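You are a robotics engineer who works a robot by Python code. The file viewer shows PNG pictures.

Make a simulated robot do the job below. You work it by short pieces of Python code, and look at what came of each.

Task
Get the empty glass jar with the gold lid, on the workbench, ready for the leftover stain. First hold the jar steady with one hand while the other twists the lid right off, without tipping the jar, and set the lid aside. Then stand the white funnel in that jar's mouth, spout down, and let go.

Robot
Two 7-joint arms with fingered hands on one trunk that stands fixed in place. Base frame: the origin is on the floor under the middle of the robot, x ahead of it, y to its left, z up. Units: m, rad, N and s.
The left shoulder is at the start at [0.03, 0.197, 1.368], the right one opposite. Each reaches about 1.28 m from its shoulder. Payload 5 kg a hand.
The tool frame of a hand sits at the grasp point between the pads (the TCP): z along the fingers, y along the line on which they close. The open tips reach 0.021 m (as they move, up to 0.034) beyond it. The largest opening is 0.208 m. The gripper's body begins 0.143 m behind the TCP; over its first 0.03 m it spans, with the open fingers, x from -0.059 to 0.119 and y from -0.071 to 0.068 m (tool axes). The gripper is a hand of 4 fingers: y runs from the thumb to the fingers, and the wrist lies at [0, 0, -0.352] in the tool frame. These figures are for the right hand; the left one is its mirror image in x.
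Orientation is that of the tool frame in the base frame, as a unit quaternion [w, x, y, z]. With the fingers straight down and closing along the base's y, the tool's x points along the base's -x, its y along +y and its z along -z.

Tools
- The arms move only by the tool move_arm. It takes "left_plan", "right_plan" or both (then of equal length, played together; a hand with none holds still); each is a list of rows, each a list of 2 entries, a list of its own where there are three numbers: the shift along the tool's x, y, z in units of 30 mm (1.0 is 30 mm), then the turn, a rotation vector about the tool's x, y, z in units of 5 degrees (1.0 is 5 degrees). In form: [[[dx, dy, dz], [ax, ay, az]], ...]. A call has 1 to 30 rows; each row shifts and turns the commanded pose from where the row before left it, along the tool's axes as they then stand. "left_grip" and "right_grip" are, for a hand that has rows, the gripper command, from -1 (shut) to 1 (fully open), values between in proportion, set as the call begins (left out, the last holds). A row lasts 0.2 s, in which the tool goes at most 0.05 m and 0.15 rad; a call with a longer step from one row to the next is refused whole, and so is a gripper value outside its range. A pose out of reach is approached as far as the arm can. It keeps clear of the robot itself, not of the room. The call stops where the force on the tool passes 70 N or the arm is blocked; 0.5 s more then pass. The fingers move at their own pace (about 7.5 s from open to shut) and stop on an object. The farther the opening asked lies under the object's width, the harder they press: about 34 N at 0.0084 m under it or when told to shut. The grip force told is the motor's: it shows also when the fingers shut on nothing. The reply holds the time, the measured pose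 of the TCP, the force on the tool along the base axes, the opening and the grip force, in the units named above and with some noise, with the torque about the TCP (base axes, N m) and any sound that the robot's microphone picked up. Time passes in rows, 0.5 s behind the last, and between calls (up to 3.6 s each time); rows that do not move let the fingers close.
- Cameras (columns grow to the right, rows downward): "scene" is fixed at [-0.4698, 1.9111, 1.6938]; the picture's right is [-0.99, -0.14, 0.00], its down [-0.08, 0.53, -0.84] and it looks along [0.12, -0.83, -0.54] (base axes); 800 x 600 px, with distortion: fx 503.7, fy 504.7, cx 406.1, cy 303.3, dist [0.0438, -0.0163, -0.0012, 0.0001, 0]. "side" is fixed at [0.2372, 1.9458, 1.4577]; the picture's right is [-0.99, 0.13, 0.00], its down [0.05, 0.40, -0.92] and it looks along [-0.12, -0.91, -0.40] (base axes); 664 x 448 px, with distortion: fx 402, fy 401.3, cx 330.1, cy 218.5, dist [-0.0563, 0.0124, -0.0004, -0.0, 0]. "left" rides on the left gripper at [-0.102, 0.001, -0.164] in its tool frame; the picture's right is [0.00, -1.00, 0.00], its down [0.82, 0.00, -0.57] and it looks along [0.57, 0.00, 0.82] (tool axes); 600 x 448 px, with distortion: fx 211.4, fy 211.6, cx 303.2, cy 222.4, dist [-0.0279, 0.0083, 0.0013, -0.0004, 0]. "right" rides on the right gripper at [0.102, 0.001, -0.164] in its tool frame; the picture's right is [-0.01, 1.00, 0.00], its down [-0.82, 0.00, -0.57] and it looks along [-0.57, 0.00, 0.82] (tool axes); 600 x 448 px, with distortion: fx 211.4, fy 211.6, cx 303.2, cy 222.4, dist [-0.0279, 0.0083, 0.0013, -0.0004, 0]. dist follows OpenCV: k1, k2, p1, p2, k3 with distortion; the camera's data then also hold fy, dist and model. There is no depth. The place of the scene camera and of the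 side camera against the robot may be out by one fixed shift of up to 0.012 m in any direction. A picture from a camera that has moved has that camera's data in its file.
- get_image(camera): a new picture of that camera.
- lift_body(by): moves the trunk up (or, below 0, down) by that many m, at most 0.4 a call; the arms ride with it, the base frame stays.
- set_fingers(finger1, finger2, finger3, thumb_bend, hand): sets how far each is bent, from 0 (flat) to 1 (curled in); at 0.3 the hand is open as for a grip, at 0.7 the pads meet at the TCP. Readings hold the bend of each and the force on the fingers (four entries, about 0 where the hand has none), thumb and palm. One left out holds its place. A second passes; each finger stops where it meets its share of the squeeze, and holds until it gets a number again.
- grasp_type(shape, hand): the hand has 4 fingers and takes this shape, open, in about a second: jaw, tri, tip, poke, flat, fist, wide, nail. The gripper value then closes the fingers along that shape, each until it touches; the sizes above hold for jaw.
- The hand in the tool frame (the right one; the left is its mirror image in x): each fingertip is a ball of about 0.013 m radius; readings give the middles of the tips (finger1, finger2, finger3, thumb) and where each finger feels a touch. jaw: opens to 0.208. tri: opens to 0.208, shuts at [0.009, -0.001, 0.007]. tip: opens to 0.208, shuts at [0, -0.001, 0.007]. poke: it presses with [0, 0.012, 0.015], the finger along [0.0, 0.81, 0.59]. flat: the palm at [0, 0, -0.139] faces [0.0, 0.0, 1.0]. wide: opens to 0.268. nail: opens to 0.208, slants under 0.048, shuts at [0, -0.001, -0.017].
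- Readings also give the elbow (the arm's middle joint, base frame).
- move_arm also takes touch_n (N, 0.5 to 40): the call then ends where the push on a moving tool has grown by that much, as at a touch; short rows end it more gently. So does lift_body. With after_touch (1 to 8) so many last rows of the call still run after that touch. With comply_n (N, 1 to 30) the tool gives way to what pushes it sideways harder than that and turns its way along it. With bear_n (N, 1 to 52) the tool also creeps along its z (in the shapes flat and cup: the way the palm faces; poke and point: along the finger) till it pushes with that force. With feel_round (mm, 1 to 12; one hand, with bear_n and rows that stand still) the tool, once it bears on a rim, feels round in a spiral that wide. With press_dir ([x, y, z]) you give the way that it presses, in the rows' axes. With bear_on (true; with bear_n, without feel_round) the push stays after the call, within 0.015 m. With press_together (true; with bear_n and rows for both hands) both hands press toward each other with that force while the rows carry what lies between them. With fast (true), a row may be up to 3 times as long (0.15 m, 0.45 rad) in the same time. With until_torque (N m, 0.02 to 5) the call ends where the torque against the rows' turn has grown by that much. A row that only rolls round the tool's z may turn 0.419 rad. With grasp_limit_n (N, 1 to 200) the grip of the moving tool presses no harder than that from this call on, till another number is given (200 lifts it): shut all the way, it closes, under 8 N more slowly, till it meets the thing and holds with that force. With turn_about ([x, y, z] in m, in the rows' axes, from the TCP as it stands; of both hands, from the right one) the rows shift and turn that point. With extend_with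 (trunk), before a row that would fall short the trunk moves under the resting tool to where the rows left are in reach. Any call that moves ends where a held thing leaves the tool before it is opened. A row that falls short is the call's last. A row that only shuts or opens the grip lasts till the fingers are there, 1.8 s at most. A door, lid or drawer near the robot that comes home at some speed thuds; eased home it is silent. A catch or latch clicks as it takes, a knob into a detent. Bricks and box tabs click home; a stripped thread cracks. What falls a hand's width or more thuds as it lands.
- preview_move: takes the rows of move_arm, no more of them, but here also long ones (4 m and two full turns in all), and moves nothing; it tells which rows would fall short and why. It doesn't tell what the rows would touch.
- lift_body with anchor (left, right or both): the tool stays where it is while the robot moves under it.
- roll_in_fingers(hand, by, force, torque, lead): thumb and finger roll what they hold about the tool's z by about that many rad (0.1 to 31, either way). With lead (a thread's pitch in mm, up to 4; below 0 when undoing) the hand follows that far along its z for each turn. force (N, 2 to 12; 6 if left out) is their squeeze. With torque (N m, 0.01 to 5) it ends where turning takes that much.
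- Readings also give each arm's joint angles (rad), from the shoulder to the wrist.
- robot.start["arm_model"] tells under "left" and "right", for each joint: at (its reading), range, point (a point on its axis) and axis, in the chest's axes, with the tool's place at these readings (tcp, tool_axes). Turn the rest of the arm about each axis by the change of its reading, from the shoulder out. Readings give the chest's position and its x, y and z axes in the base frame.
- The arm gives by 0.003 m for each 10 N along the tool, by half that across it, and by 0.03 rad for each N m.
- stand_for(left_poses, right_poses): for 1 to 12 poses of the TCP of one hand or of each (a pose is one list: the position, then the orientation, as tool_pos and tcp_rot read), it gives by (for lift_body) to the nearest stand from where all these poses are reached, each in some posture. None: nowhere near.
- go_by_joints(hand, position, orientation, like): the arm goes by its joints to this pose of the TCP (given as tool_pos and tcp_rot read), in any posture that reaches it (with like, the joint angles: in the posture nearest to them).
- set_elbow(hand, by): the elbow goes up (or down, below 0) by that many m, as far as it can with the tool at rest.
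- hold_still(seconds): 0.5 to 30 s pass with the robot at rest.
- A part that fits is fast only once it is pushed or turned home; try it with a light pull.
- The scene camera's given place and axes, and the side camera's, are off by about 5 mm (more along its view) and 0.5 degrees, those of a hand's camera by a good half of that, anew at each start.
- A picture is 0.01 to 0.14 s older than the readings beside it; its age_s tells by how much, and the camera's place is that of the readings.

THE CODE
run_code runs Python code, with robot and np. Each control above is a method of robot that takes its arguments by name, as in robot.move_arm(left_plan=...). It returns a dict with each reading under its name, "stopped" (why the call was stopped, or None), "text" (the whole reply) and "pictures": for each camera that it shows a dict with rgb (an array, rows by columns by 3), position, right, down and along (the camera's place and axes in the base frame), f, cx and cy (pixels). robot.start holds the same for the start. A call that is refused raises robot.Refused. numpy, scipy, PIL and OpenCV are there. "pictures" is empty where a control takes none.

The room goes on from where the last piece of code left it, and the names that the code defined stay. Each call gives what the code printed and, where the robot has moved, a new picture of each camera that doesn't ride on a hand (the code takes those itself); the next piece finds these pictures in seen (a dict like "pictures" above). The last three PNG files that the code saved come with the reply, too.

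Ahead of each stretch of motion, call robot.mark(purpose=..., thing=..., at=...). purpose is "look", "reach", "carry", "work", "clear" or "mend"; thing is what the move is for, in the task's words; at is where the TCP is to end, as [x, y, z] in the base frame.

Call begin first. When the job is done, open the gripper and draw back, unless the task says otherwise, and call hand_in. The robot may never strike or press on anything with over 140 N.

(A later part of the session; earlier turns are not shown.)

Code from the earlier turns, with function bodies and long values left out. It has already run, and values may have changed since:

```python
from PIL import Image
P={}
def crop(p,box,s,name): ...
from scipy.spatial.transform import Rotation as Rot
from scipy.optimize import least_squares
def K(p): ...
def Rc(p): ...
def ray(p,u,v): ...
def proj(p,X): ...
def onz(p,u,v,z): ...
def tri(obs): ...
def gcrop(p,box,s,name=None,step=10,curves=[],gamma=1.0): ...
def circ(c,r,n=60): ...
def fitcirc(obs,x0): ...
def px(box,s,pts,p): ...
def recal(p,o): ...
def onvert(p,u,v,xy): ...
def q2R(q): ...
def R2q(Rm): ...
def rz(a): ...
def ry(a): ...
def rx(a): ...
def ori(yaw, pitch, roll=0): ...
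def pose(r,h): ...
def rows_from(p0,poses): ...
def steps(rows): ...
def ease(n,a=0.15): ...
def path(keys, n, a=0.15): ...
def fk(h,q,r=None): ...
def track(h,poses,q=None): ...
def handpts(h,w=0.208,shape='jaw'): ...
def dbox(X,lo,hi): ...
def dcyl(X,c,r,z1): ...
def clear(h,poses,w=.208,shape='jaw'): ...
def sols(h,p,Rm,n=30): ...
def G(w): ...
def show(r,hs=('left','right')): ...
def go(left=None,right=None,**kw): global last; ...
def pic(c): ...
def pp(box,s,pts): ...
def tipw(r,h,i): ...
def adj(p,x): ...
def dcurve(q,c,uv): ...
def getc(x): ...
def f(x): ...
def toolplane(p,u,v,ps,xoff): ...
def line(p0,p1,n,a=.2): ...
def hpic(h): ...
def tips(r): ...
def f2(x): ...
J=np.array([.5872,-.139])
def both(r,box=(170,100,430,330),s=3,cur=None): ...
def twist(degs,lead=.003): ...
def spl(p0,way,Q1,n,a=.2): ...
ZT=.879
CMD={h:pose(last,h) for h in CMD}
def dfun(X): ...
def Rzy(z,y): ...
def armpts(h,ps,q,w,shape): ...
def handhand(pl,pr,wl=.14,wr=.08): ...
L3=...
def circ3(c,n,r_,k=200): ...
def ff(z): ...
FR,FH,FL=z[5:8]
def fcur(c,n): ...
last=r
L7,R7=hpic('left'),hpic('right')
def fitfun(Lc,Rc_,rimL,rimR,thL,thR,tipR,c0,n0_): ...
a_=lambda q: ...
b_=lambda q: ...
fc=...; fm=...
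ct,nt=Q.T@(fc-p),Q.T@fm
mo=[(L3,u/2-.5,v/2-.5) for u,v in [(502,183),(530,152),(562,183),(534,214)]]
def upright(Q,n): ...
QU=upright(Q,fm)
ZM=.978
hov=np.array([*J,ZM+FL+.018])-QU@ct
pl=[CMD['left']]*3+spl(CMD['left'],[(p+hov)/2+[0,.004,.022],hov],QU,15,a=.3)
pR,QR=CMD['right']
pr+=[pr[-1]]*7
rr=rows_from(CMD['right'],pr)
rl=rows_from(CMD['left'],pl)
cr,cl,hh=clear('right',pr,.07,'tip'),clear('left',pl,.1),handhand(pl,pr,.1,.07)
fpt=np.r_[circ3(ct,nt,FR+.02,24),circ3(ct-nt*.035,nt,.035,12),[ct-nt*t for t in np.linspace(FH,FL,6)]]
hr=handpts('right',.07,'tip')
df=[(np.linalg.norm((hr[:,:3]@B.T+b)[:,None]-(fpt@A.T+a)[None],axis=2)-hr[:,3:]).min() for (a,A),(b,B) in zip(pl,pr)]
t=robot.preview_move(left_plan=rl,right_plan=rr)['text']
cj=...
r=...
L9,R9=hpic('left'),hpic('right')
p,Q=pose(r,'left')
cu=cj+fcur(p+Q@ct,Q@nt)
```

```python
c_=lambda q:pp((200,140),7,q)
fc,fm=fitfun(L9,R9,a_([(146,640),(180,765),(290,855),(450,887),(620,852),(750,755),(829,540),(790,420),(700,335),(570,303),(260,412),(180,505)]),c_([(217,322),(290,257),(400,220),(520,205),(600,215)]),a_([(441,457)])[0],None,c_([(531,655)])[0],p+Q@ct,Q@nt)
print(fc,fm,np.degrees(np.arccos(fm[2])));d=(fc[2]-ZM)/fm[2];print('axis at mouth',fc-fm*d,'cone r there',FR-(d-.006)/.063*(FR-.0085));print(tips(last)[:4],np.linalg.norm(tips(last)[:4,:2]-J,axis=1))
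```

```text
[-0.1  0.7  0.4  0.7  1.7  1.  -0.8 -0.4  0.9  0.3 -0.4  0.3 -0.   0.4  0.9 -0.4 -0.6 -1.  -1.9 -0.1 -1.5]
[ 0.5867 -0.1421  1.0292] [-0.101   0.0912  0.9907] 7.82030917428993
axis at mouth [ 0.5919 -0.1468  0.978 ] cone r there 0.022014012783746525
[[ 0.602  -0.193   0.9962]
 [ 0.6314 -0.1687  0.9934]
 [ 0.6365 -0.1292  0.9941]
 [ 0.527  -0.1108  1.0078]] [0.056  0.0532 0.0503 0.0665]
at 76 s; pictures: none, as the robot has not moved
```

```python
p,Q=pose(last,'left');CMD['left']=(p,Q);ct,nt=Q.T@(fc-p),Q.T@fm
QU=upright(Q,fm);pt=np.array([.587,-.140,1.027])-QU@ct
T=np.array(last['left_fingertips'])@QU.T+pt;dd=np.hypot(np.linalg.norm(T[:,:2]-[.587,-.14],axis=1)-.031,T[:,2]-ZM);print(T,dd)
if dd.min()>.0165:
    robot.mark(purpose='carry',thing='white funnel',at=pt.tolist())
    r=go(line(CMD['left'],(pt,QU),5,a=.3));print(r['stopped'],r['left_ft_force'],r['left_finger forces'],r['left_width'])
    robot.mark(purpose='clear',thing='white funnel',at=pt.tolist())
    r=go([CMD['left']]*10,left_grip=G(.165));show(r,['left'])
    L9,R9=hpic('left'),hpic('right')
    cu=cj+fcur(np.array([.587,-.14,1.02]),np.array([0,0,1.]))
    gcrop(L9,(200,100,400,290),5,'l.png',step=20,gamma=.8,curves=cu);gcrop(R9,(200,140,330,270),7,'r.png',step=20,gamma=1.)
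    gcrop(pic('side'),(170,105,250,175),12,'a.png',gamma=.6)
```

```text
[[ 0.5987 -0.1876  0.9881]
 [ 0.6277 -0.163   0.9847]
 [ 0.6331 -0.1237  0.9884]
 [ 0.5256 -0.1071  1.0147]] [0.0207 0.0171 0.0207 0.0533]
left err [-0.      0.0005  0.0002] [-0.0052  0.0011  0.0007]
None [-0.9, 0.3, 0.5] [0.7, 1.2, 0.8, 0.0, 2.6, 0.0] 0.08
left err [-0.0001  0.0005  0.0001] [-0.0052  0.0011  0.0007]
t 80.9 stopped: None
  left_tool_pos [0.5813, -0.1368, 1.0062]
  left_tcp_rot [-0.096, 0.854, 0.508, -0.057]
  left_ft_force [1.0, 1.1, -0.5]
  left_mean force [-0.08, -0.01, -0.09]
  left_ft_torque [0.01, 0.01, 0.02]
  left_width 0.1668
  left_finger_force 0.1
  left_shape jaw
  left_bend [0.39, 0.38, 0.38, 0.38]
  left_finger forces [0.1, 0.1, 0.0, 0.0, 0.0, 0.1]
  left_fingertips [[-0.0364, 0.0936, 0.0091], [0.0, 0.0964, 0.0092], [0.037, 0.0959, 0.0092], [-0.001, -0.0979, 0.0059]]
  left_joint angles [-0.311, 1.051, 0.286, 1.553, -0.62, 1.08, 0.487]
  left_elbow [0.4412, 0.1285, 1.6064]
  left joints allow a turn about the tool's z of [3.84, -3.665]
  trunk travel left (down, up) [-0.22, 0.27]
  chest position [0.0045, -0.0038, 1.3673]
at 81 s; pictures: scene, side, l.png, r.png, a.png
```

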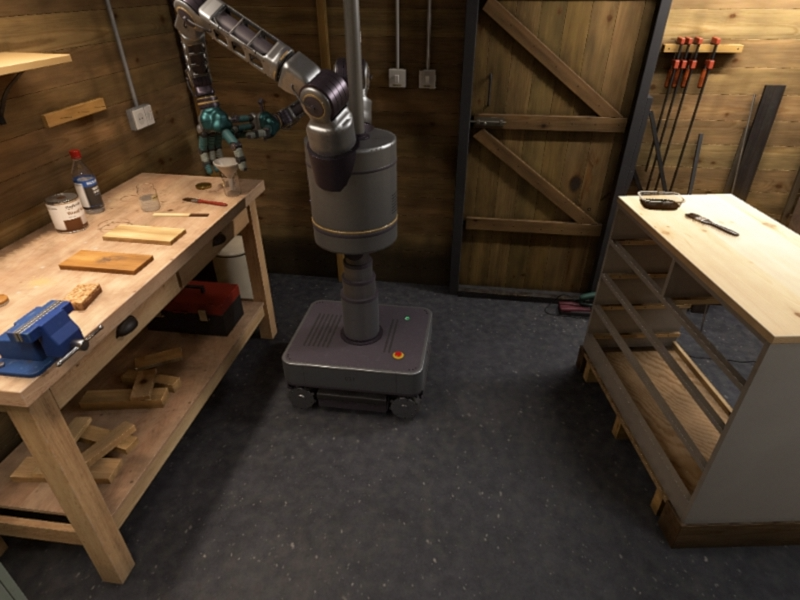

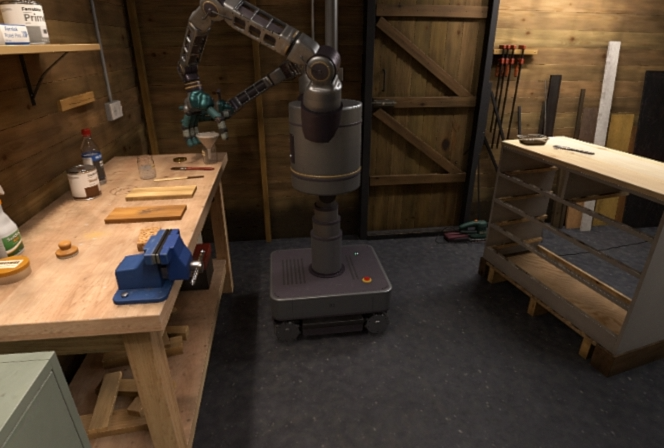

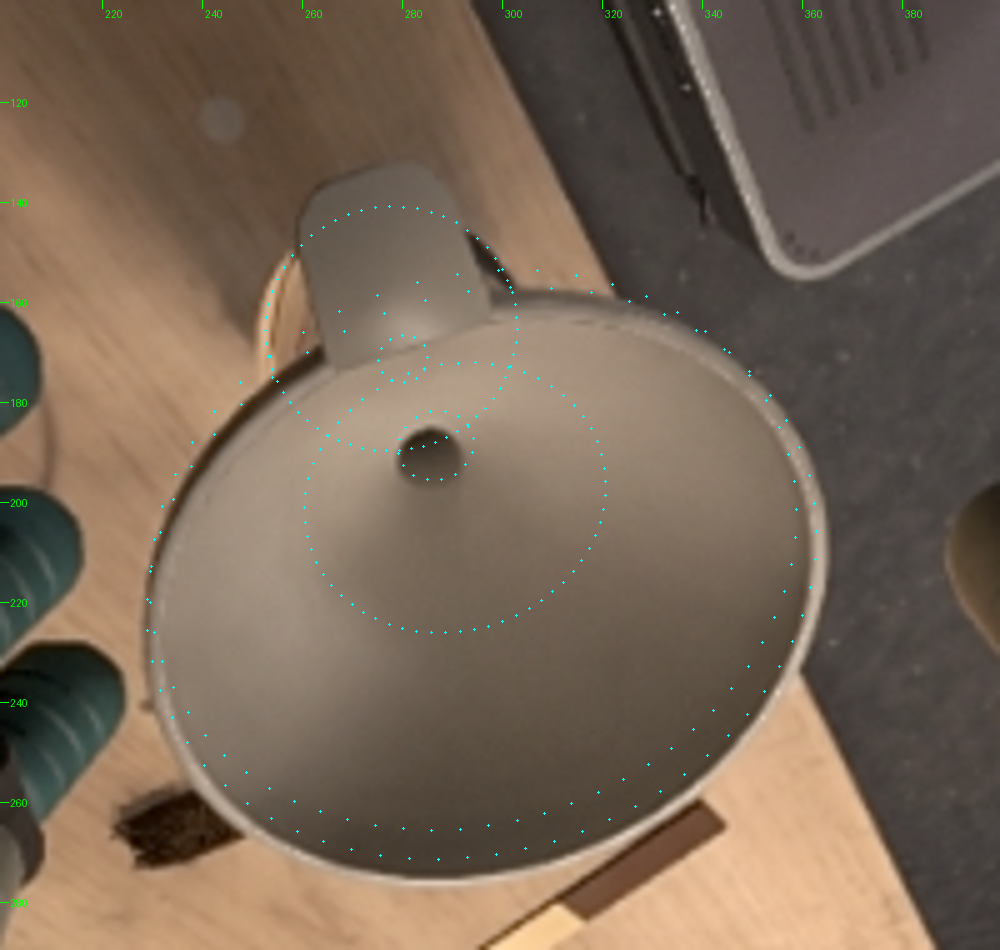

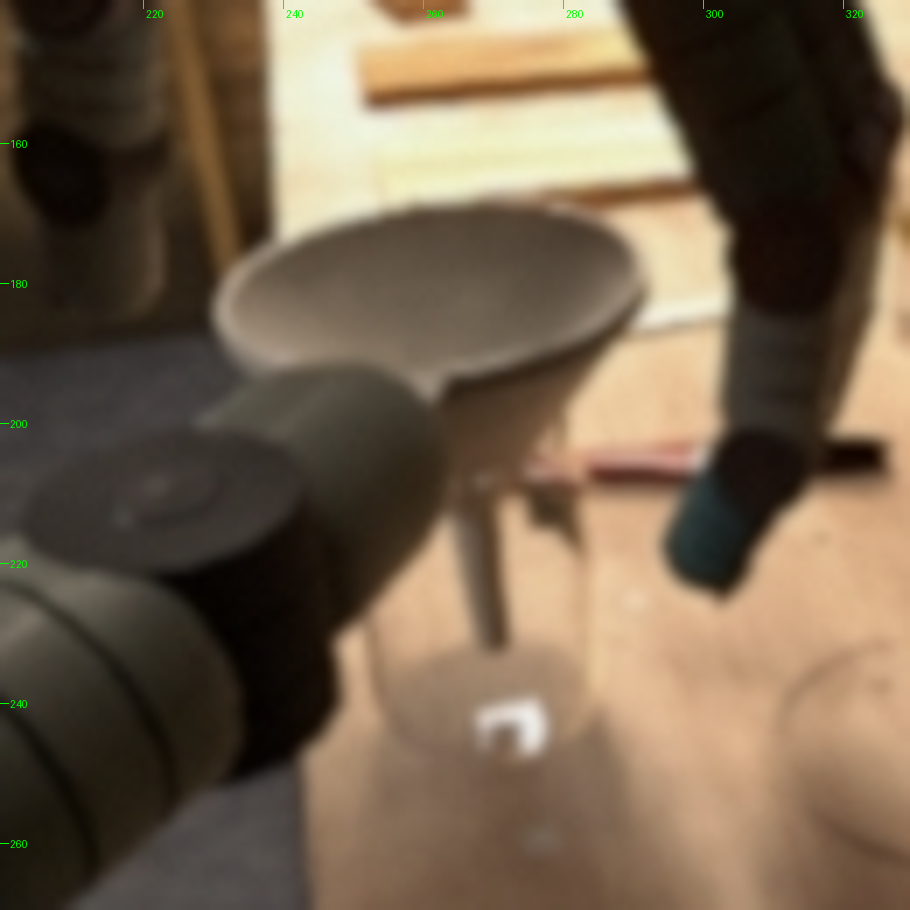

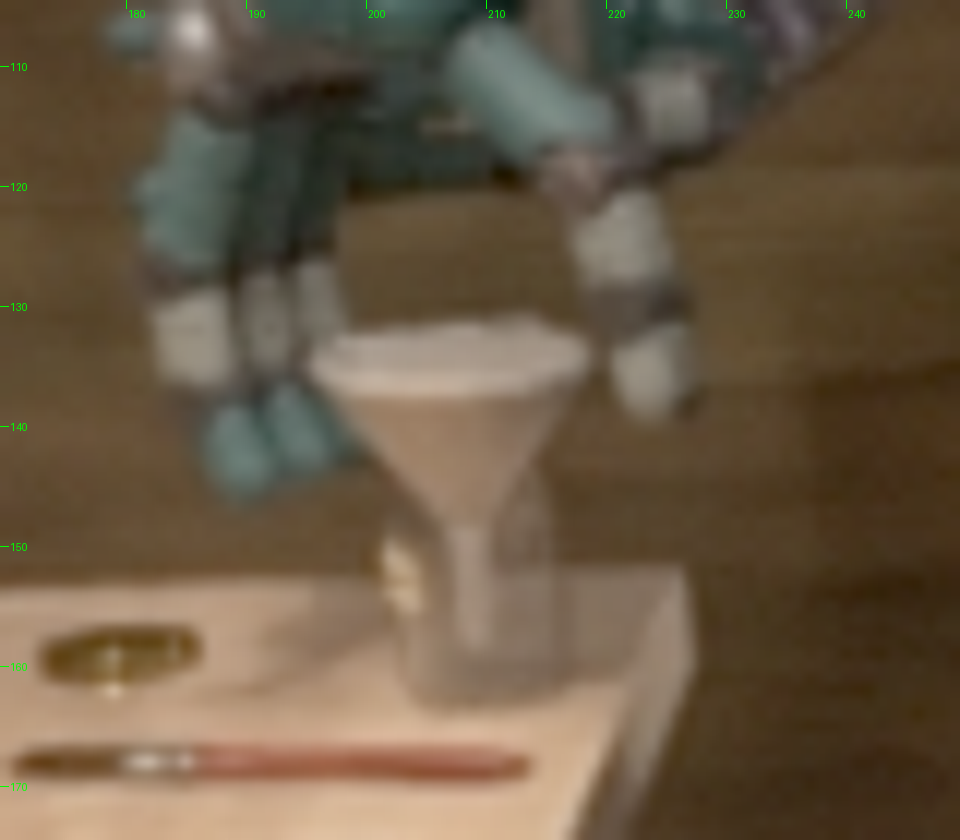

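```python
print(np.linalg.norm(tips(last)[:4,:2]-[.587,-.14],axis=1))
p,Q=CMD['left'];end=np.array([.59,-.03,1.22])
pl=[(p+[0,0,h],Q) for h in (.006,.018,.036,.058,.082)]
pl+=[(pl[-1][0]+(end-pl[-1][0])*np.array([u,u,v]),Q) for u,v in zip((.04,.15,.33,.54,.74,.9,1),(.19,.38,.56,.72,.85,.95,1))]
pr=[CMD['right']]*len(pl)
print(clear('left',pl,.2),handhand(pl,pr,.2,.14))
robot.mark(purpose='clear',thing='white funnel',at=end.tolist())
r=go(pl,pr,left_grip=1,right_grip=1);show(r)
L10,R10=hpic('left'),hpic('right')
gcrop(L10,(0,0,600,448),2,'l.png',step=50,gamma=.8);gcrop(R10,(170,80,430,290),5,'r.png',step=20)
a=gcrop(P['scene'],(30,135,280,285),4,gamma=.8,step=50);b=gcrop(pic('scene'),(30,135,280,285),4,gamma=.8,step=50)
im=Image.new('RGB',(a.width,a.height*2));im.paste(a,(0,0));im.paste(b,(0,a.height));im.save('b.png')
```

```text
[0.0903 0.0854 0.0927 0.1033]
[-0.2201  0.7148  0.3562  1.5812 -0.5208  1.3561  0.318 ] [ 1.4125  1.2992  0.9847  1.4151  0.1489  1.3321 -0.5537]
{'bench': (np.float64(0.084), 0), 'wall': (np.float64(0.418), 11), 'jar': (np.float64(0.053), 0), 'jar2': (np.float64(0.224), 0), 'bottle': (np.float64(0.339), 11), 'batten': (np.float64(0.394), 11), 'shelf': (np.float64(0.261), 11), 'lid': (np.float64(0.084), 0), 'funnel': (np.float64(0.337), 0)} [0.071 0.079 0.094 0.111 0.113 0.12  0.136 0.159 0.185 0.208 0.227 0.238]
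left err [-0.0002  0.001  -0.0011] [-0.0059 -0.0016  0.0006]
right err [-0.0017 -0.001   0.0001] [ 0.0009 -0.0011  0.002 ]
t 83.8 stopped: None
  left_tool_pos [0.5898, -0.029, 1.2189]
  left_tcp_rot [-0.095, 0.854, 0.508, -0.056]
  left_ft_force [-1.0, -0.2, 0.2]
  left_ft_torque [0.0, 0.01, 0.01]
  left_width 0.2075
  left_finger_force 0.0
  left_shape jaw
  left_bend [0.3, 0.3, 0.3, 0.3]
  left_finger forces [0.1, 0.1, 0.0, 0.1, 0.1, 0.0]
  left_fingertips [[-0.0373, 0.1168, 0.0083], [0.0005, 0.1173, 0.0082], [0.0367, 0.1179, 0.0093], [-0.0002, -0.1189, 0.0056]]
  left_joint angles [-0.211, 0.698, 0.37, 1.6, -0.52, 1.347, 0.325]
  left_elbow [0.3563, 0.2346, 1.7186]
  left joints allow a turn about the tool's z of [3.665, -4.014]
  right_tool_pos [0.6083, -0.361, 1.0851]
  right_tcp_rot [-0.431, 0.56, 0.431, 0.561]
  right_ft_force [0.0, -0.4, -0.3]
  right_ft_torque [0.0, -0.06, -0.01]
  right_width 0.2078
  right_finger_force 0.1
  right_shape tip
  right_bend [0.0, 0.3, 0.0, 0.3]
  right_finger forces [0.0, 0.0, 0.0, 0.1, 0.1, 0.1]
  right_fingertips [[0.0368, 0.1641, -0.0195], [-0.0002, 0.1167, 0.0088], [-0.0372, 0.164, -0.0185], [0.0007, -0.1201, 0.0065]]
  right_joint angles [1.426, 1.288, 0.99, 1.436, 0.15, 1.328, -0.557]
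  right_elbow [0.1331, -0.666, 1.3181]
  right joints allow a turn about the tool's z of [4.189, -3.142]
  trunk travel left (down, up) [-0.22, 0.27]
  chest position [0.005, -0.0035, 1.3667]
at 84 s; pictures: scene, side, l.png, r.png, b.png
```

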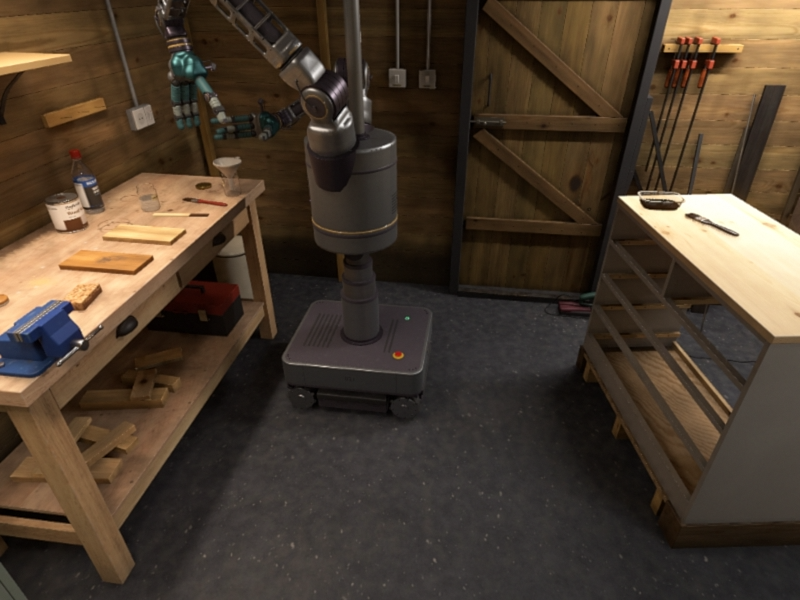

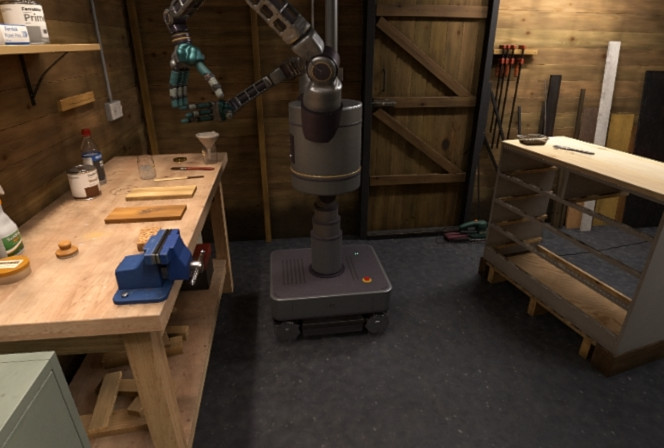

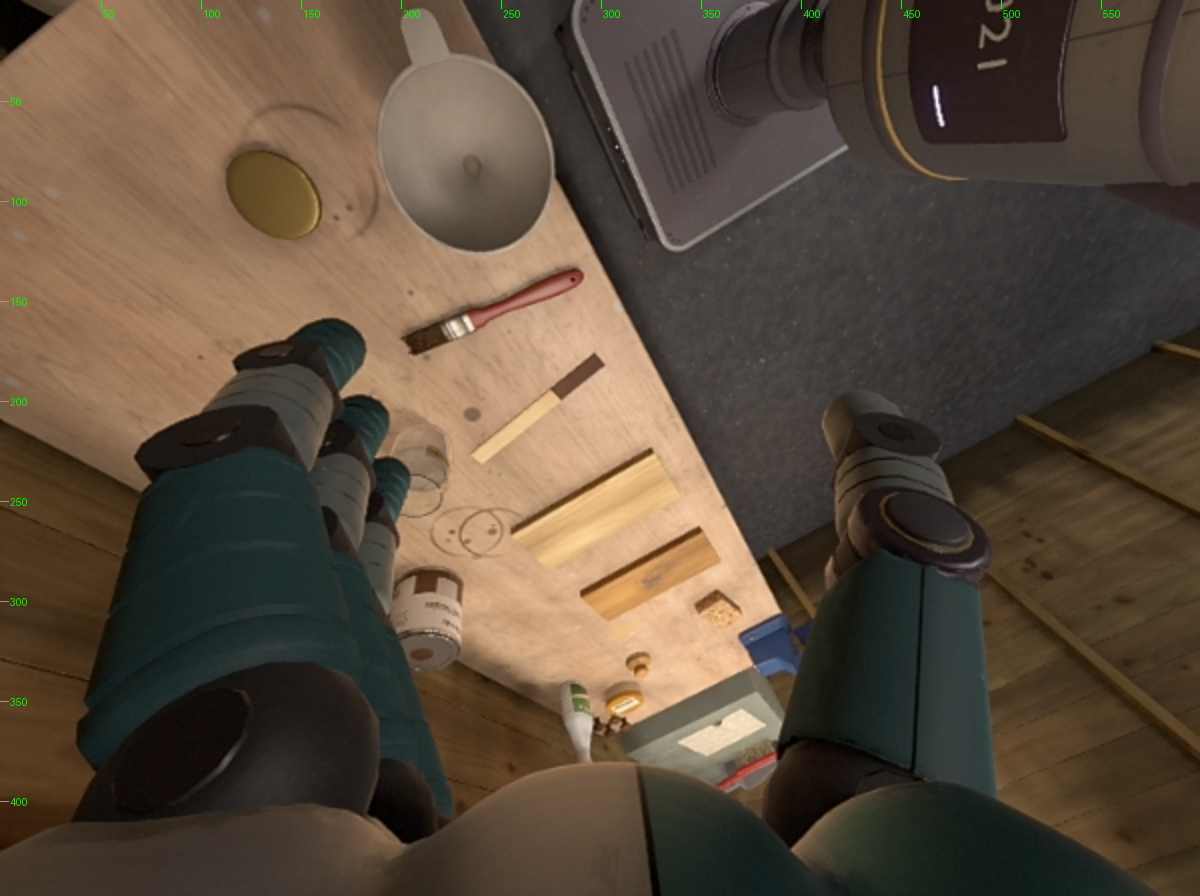

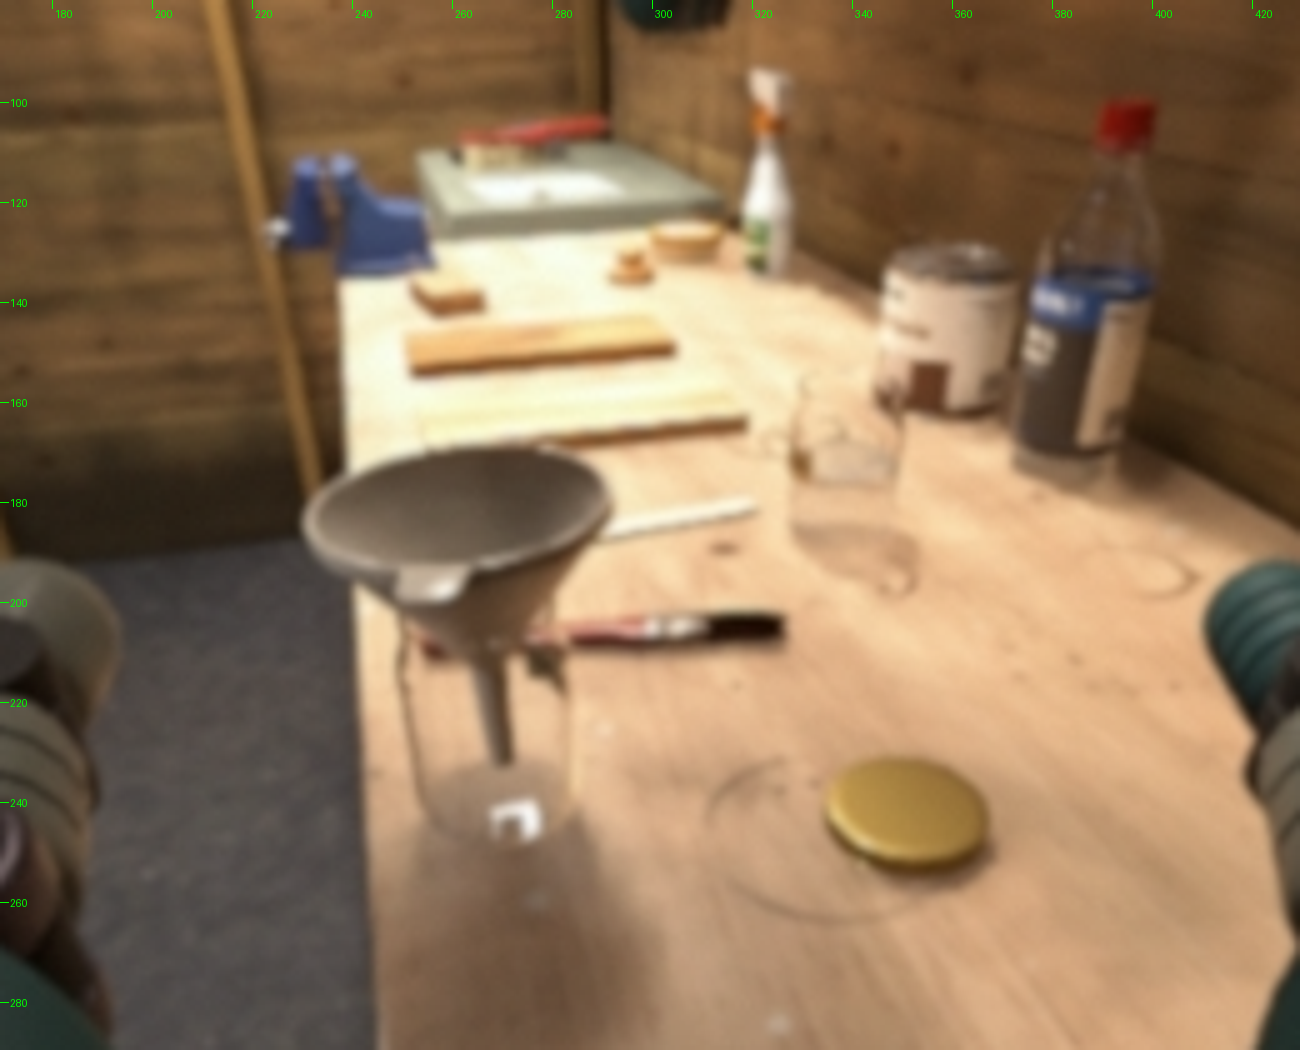

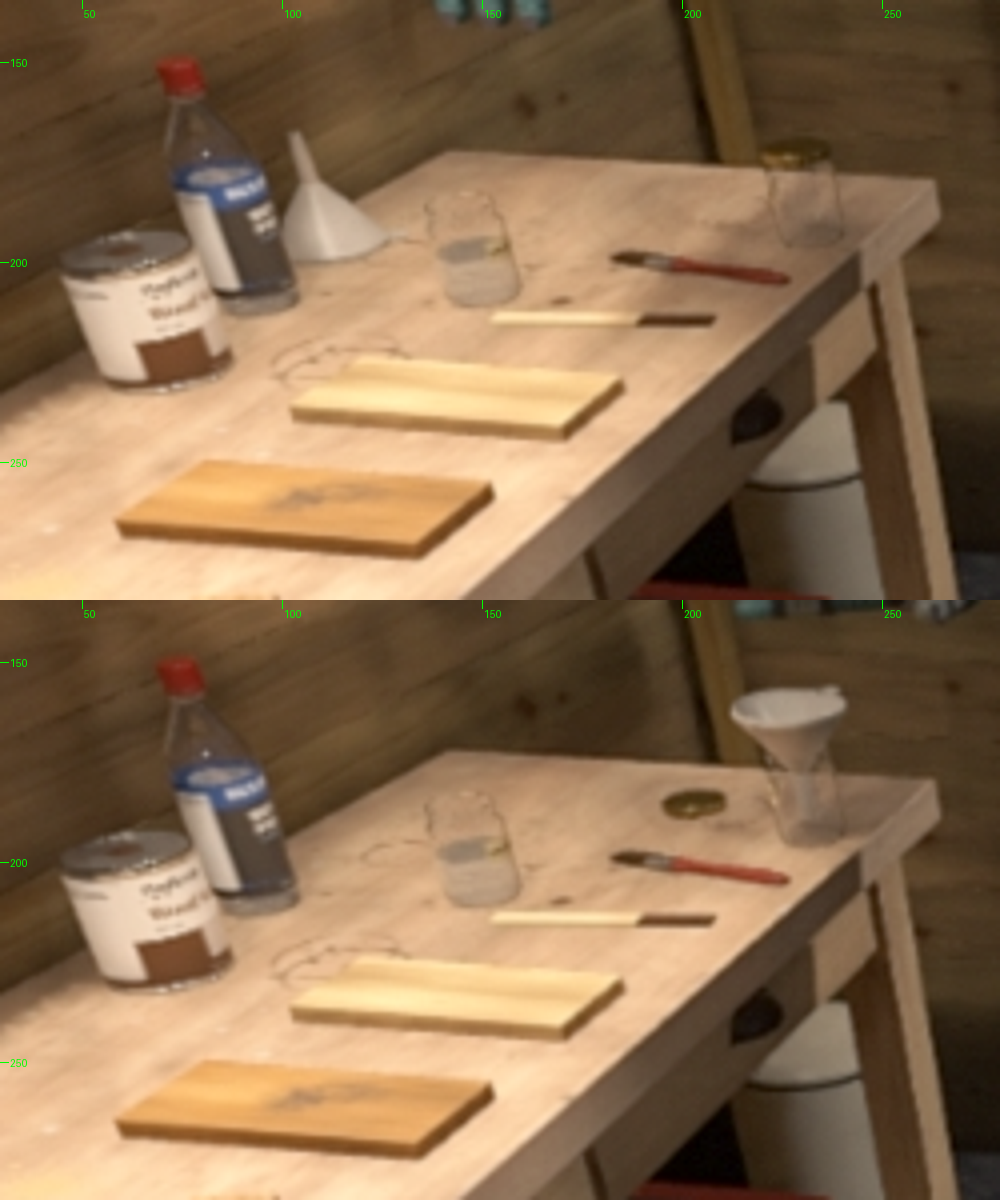

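Request:
hand_in()

```text
Handed in.
```

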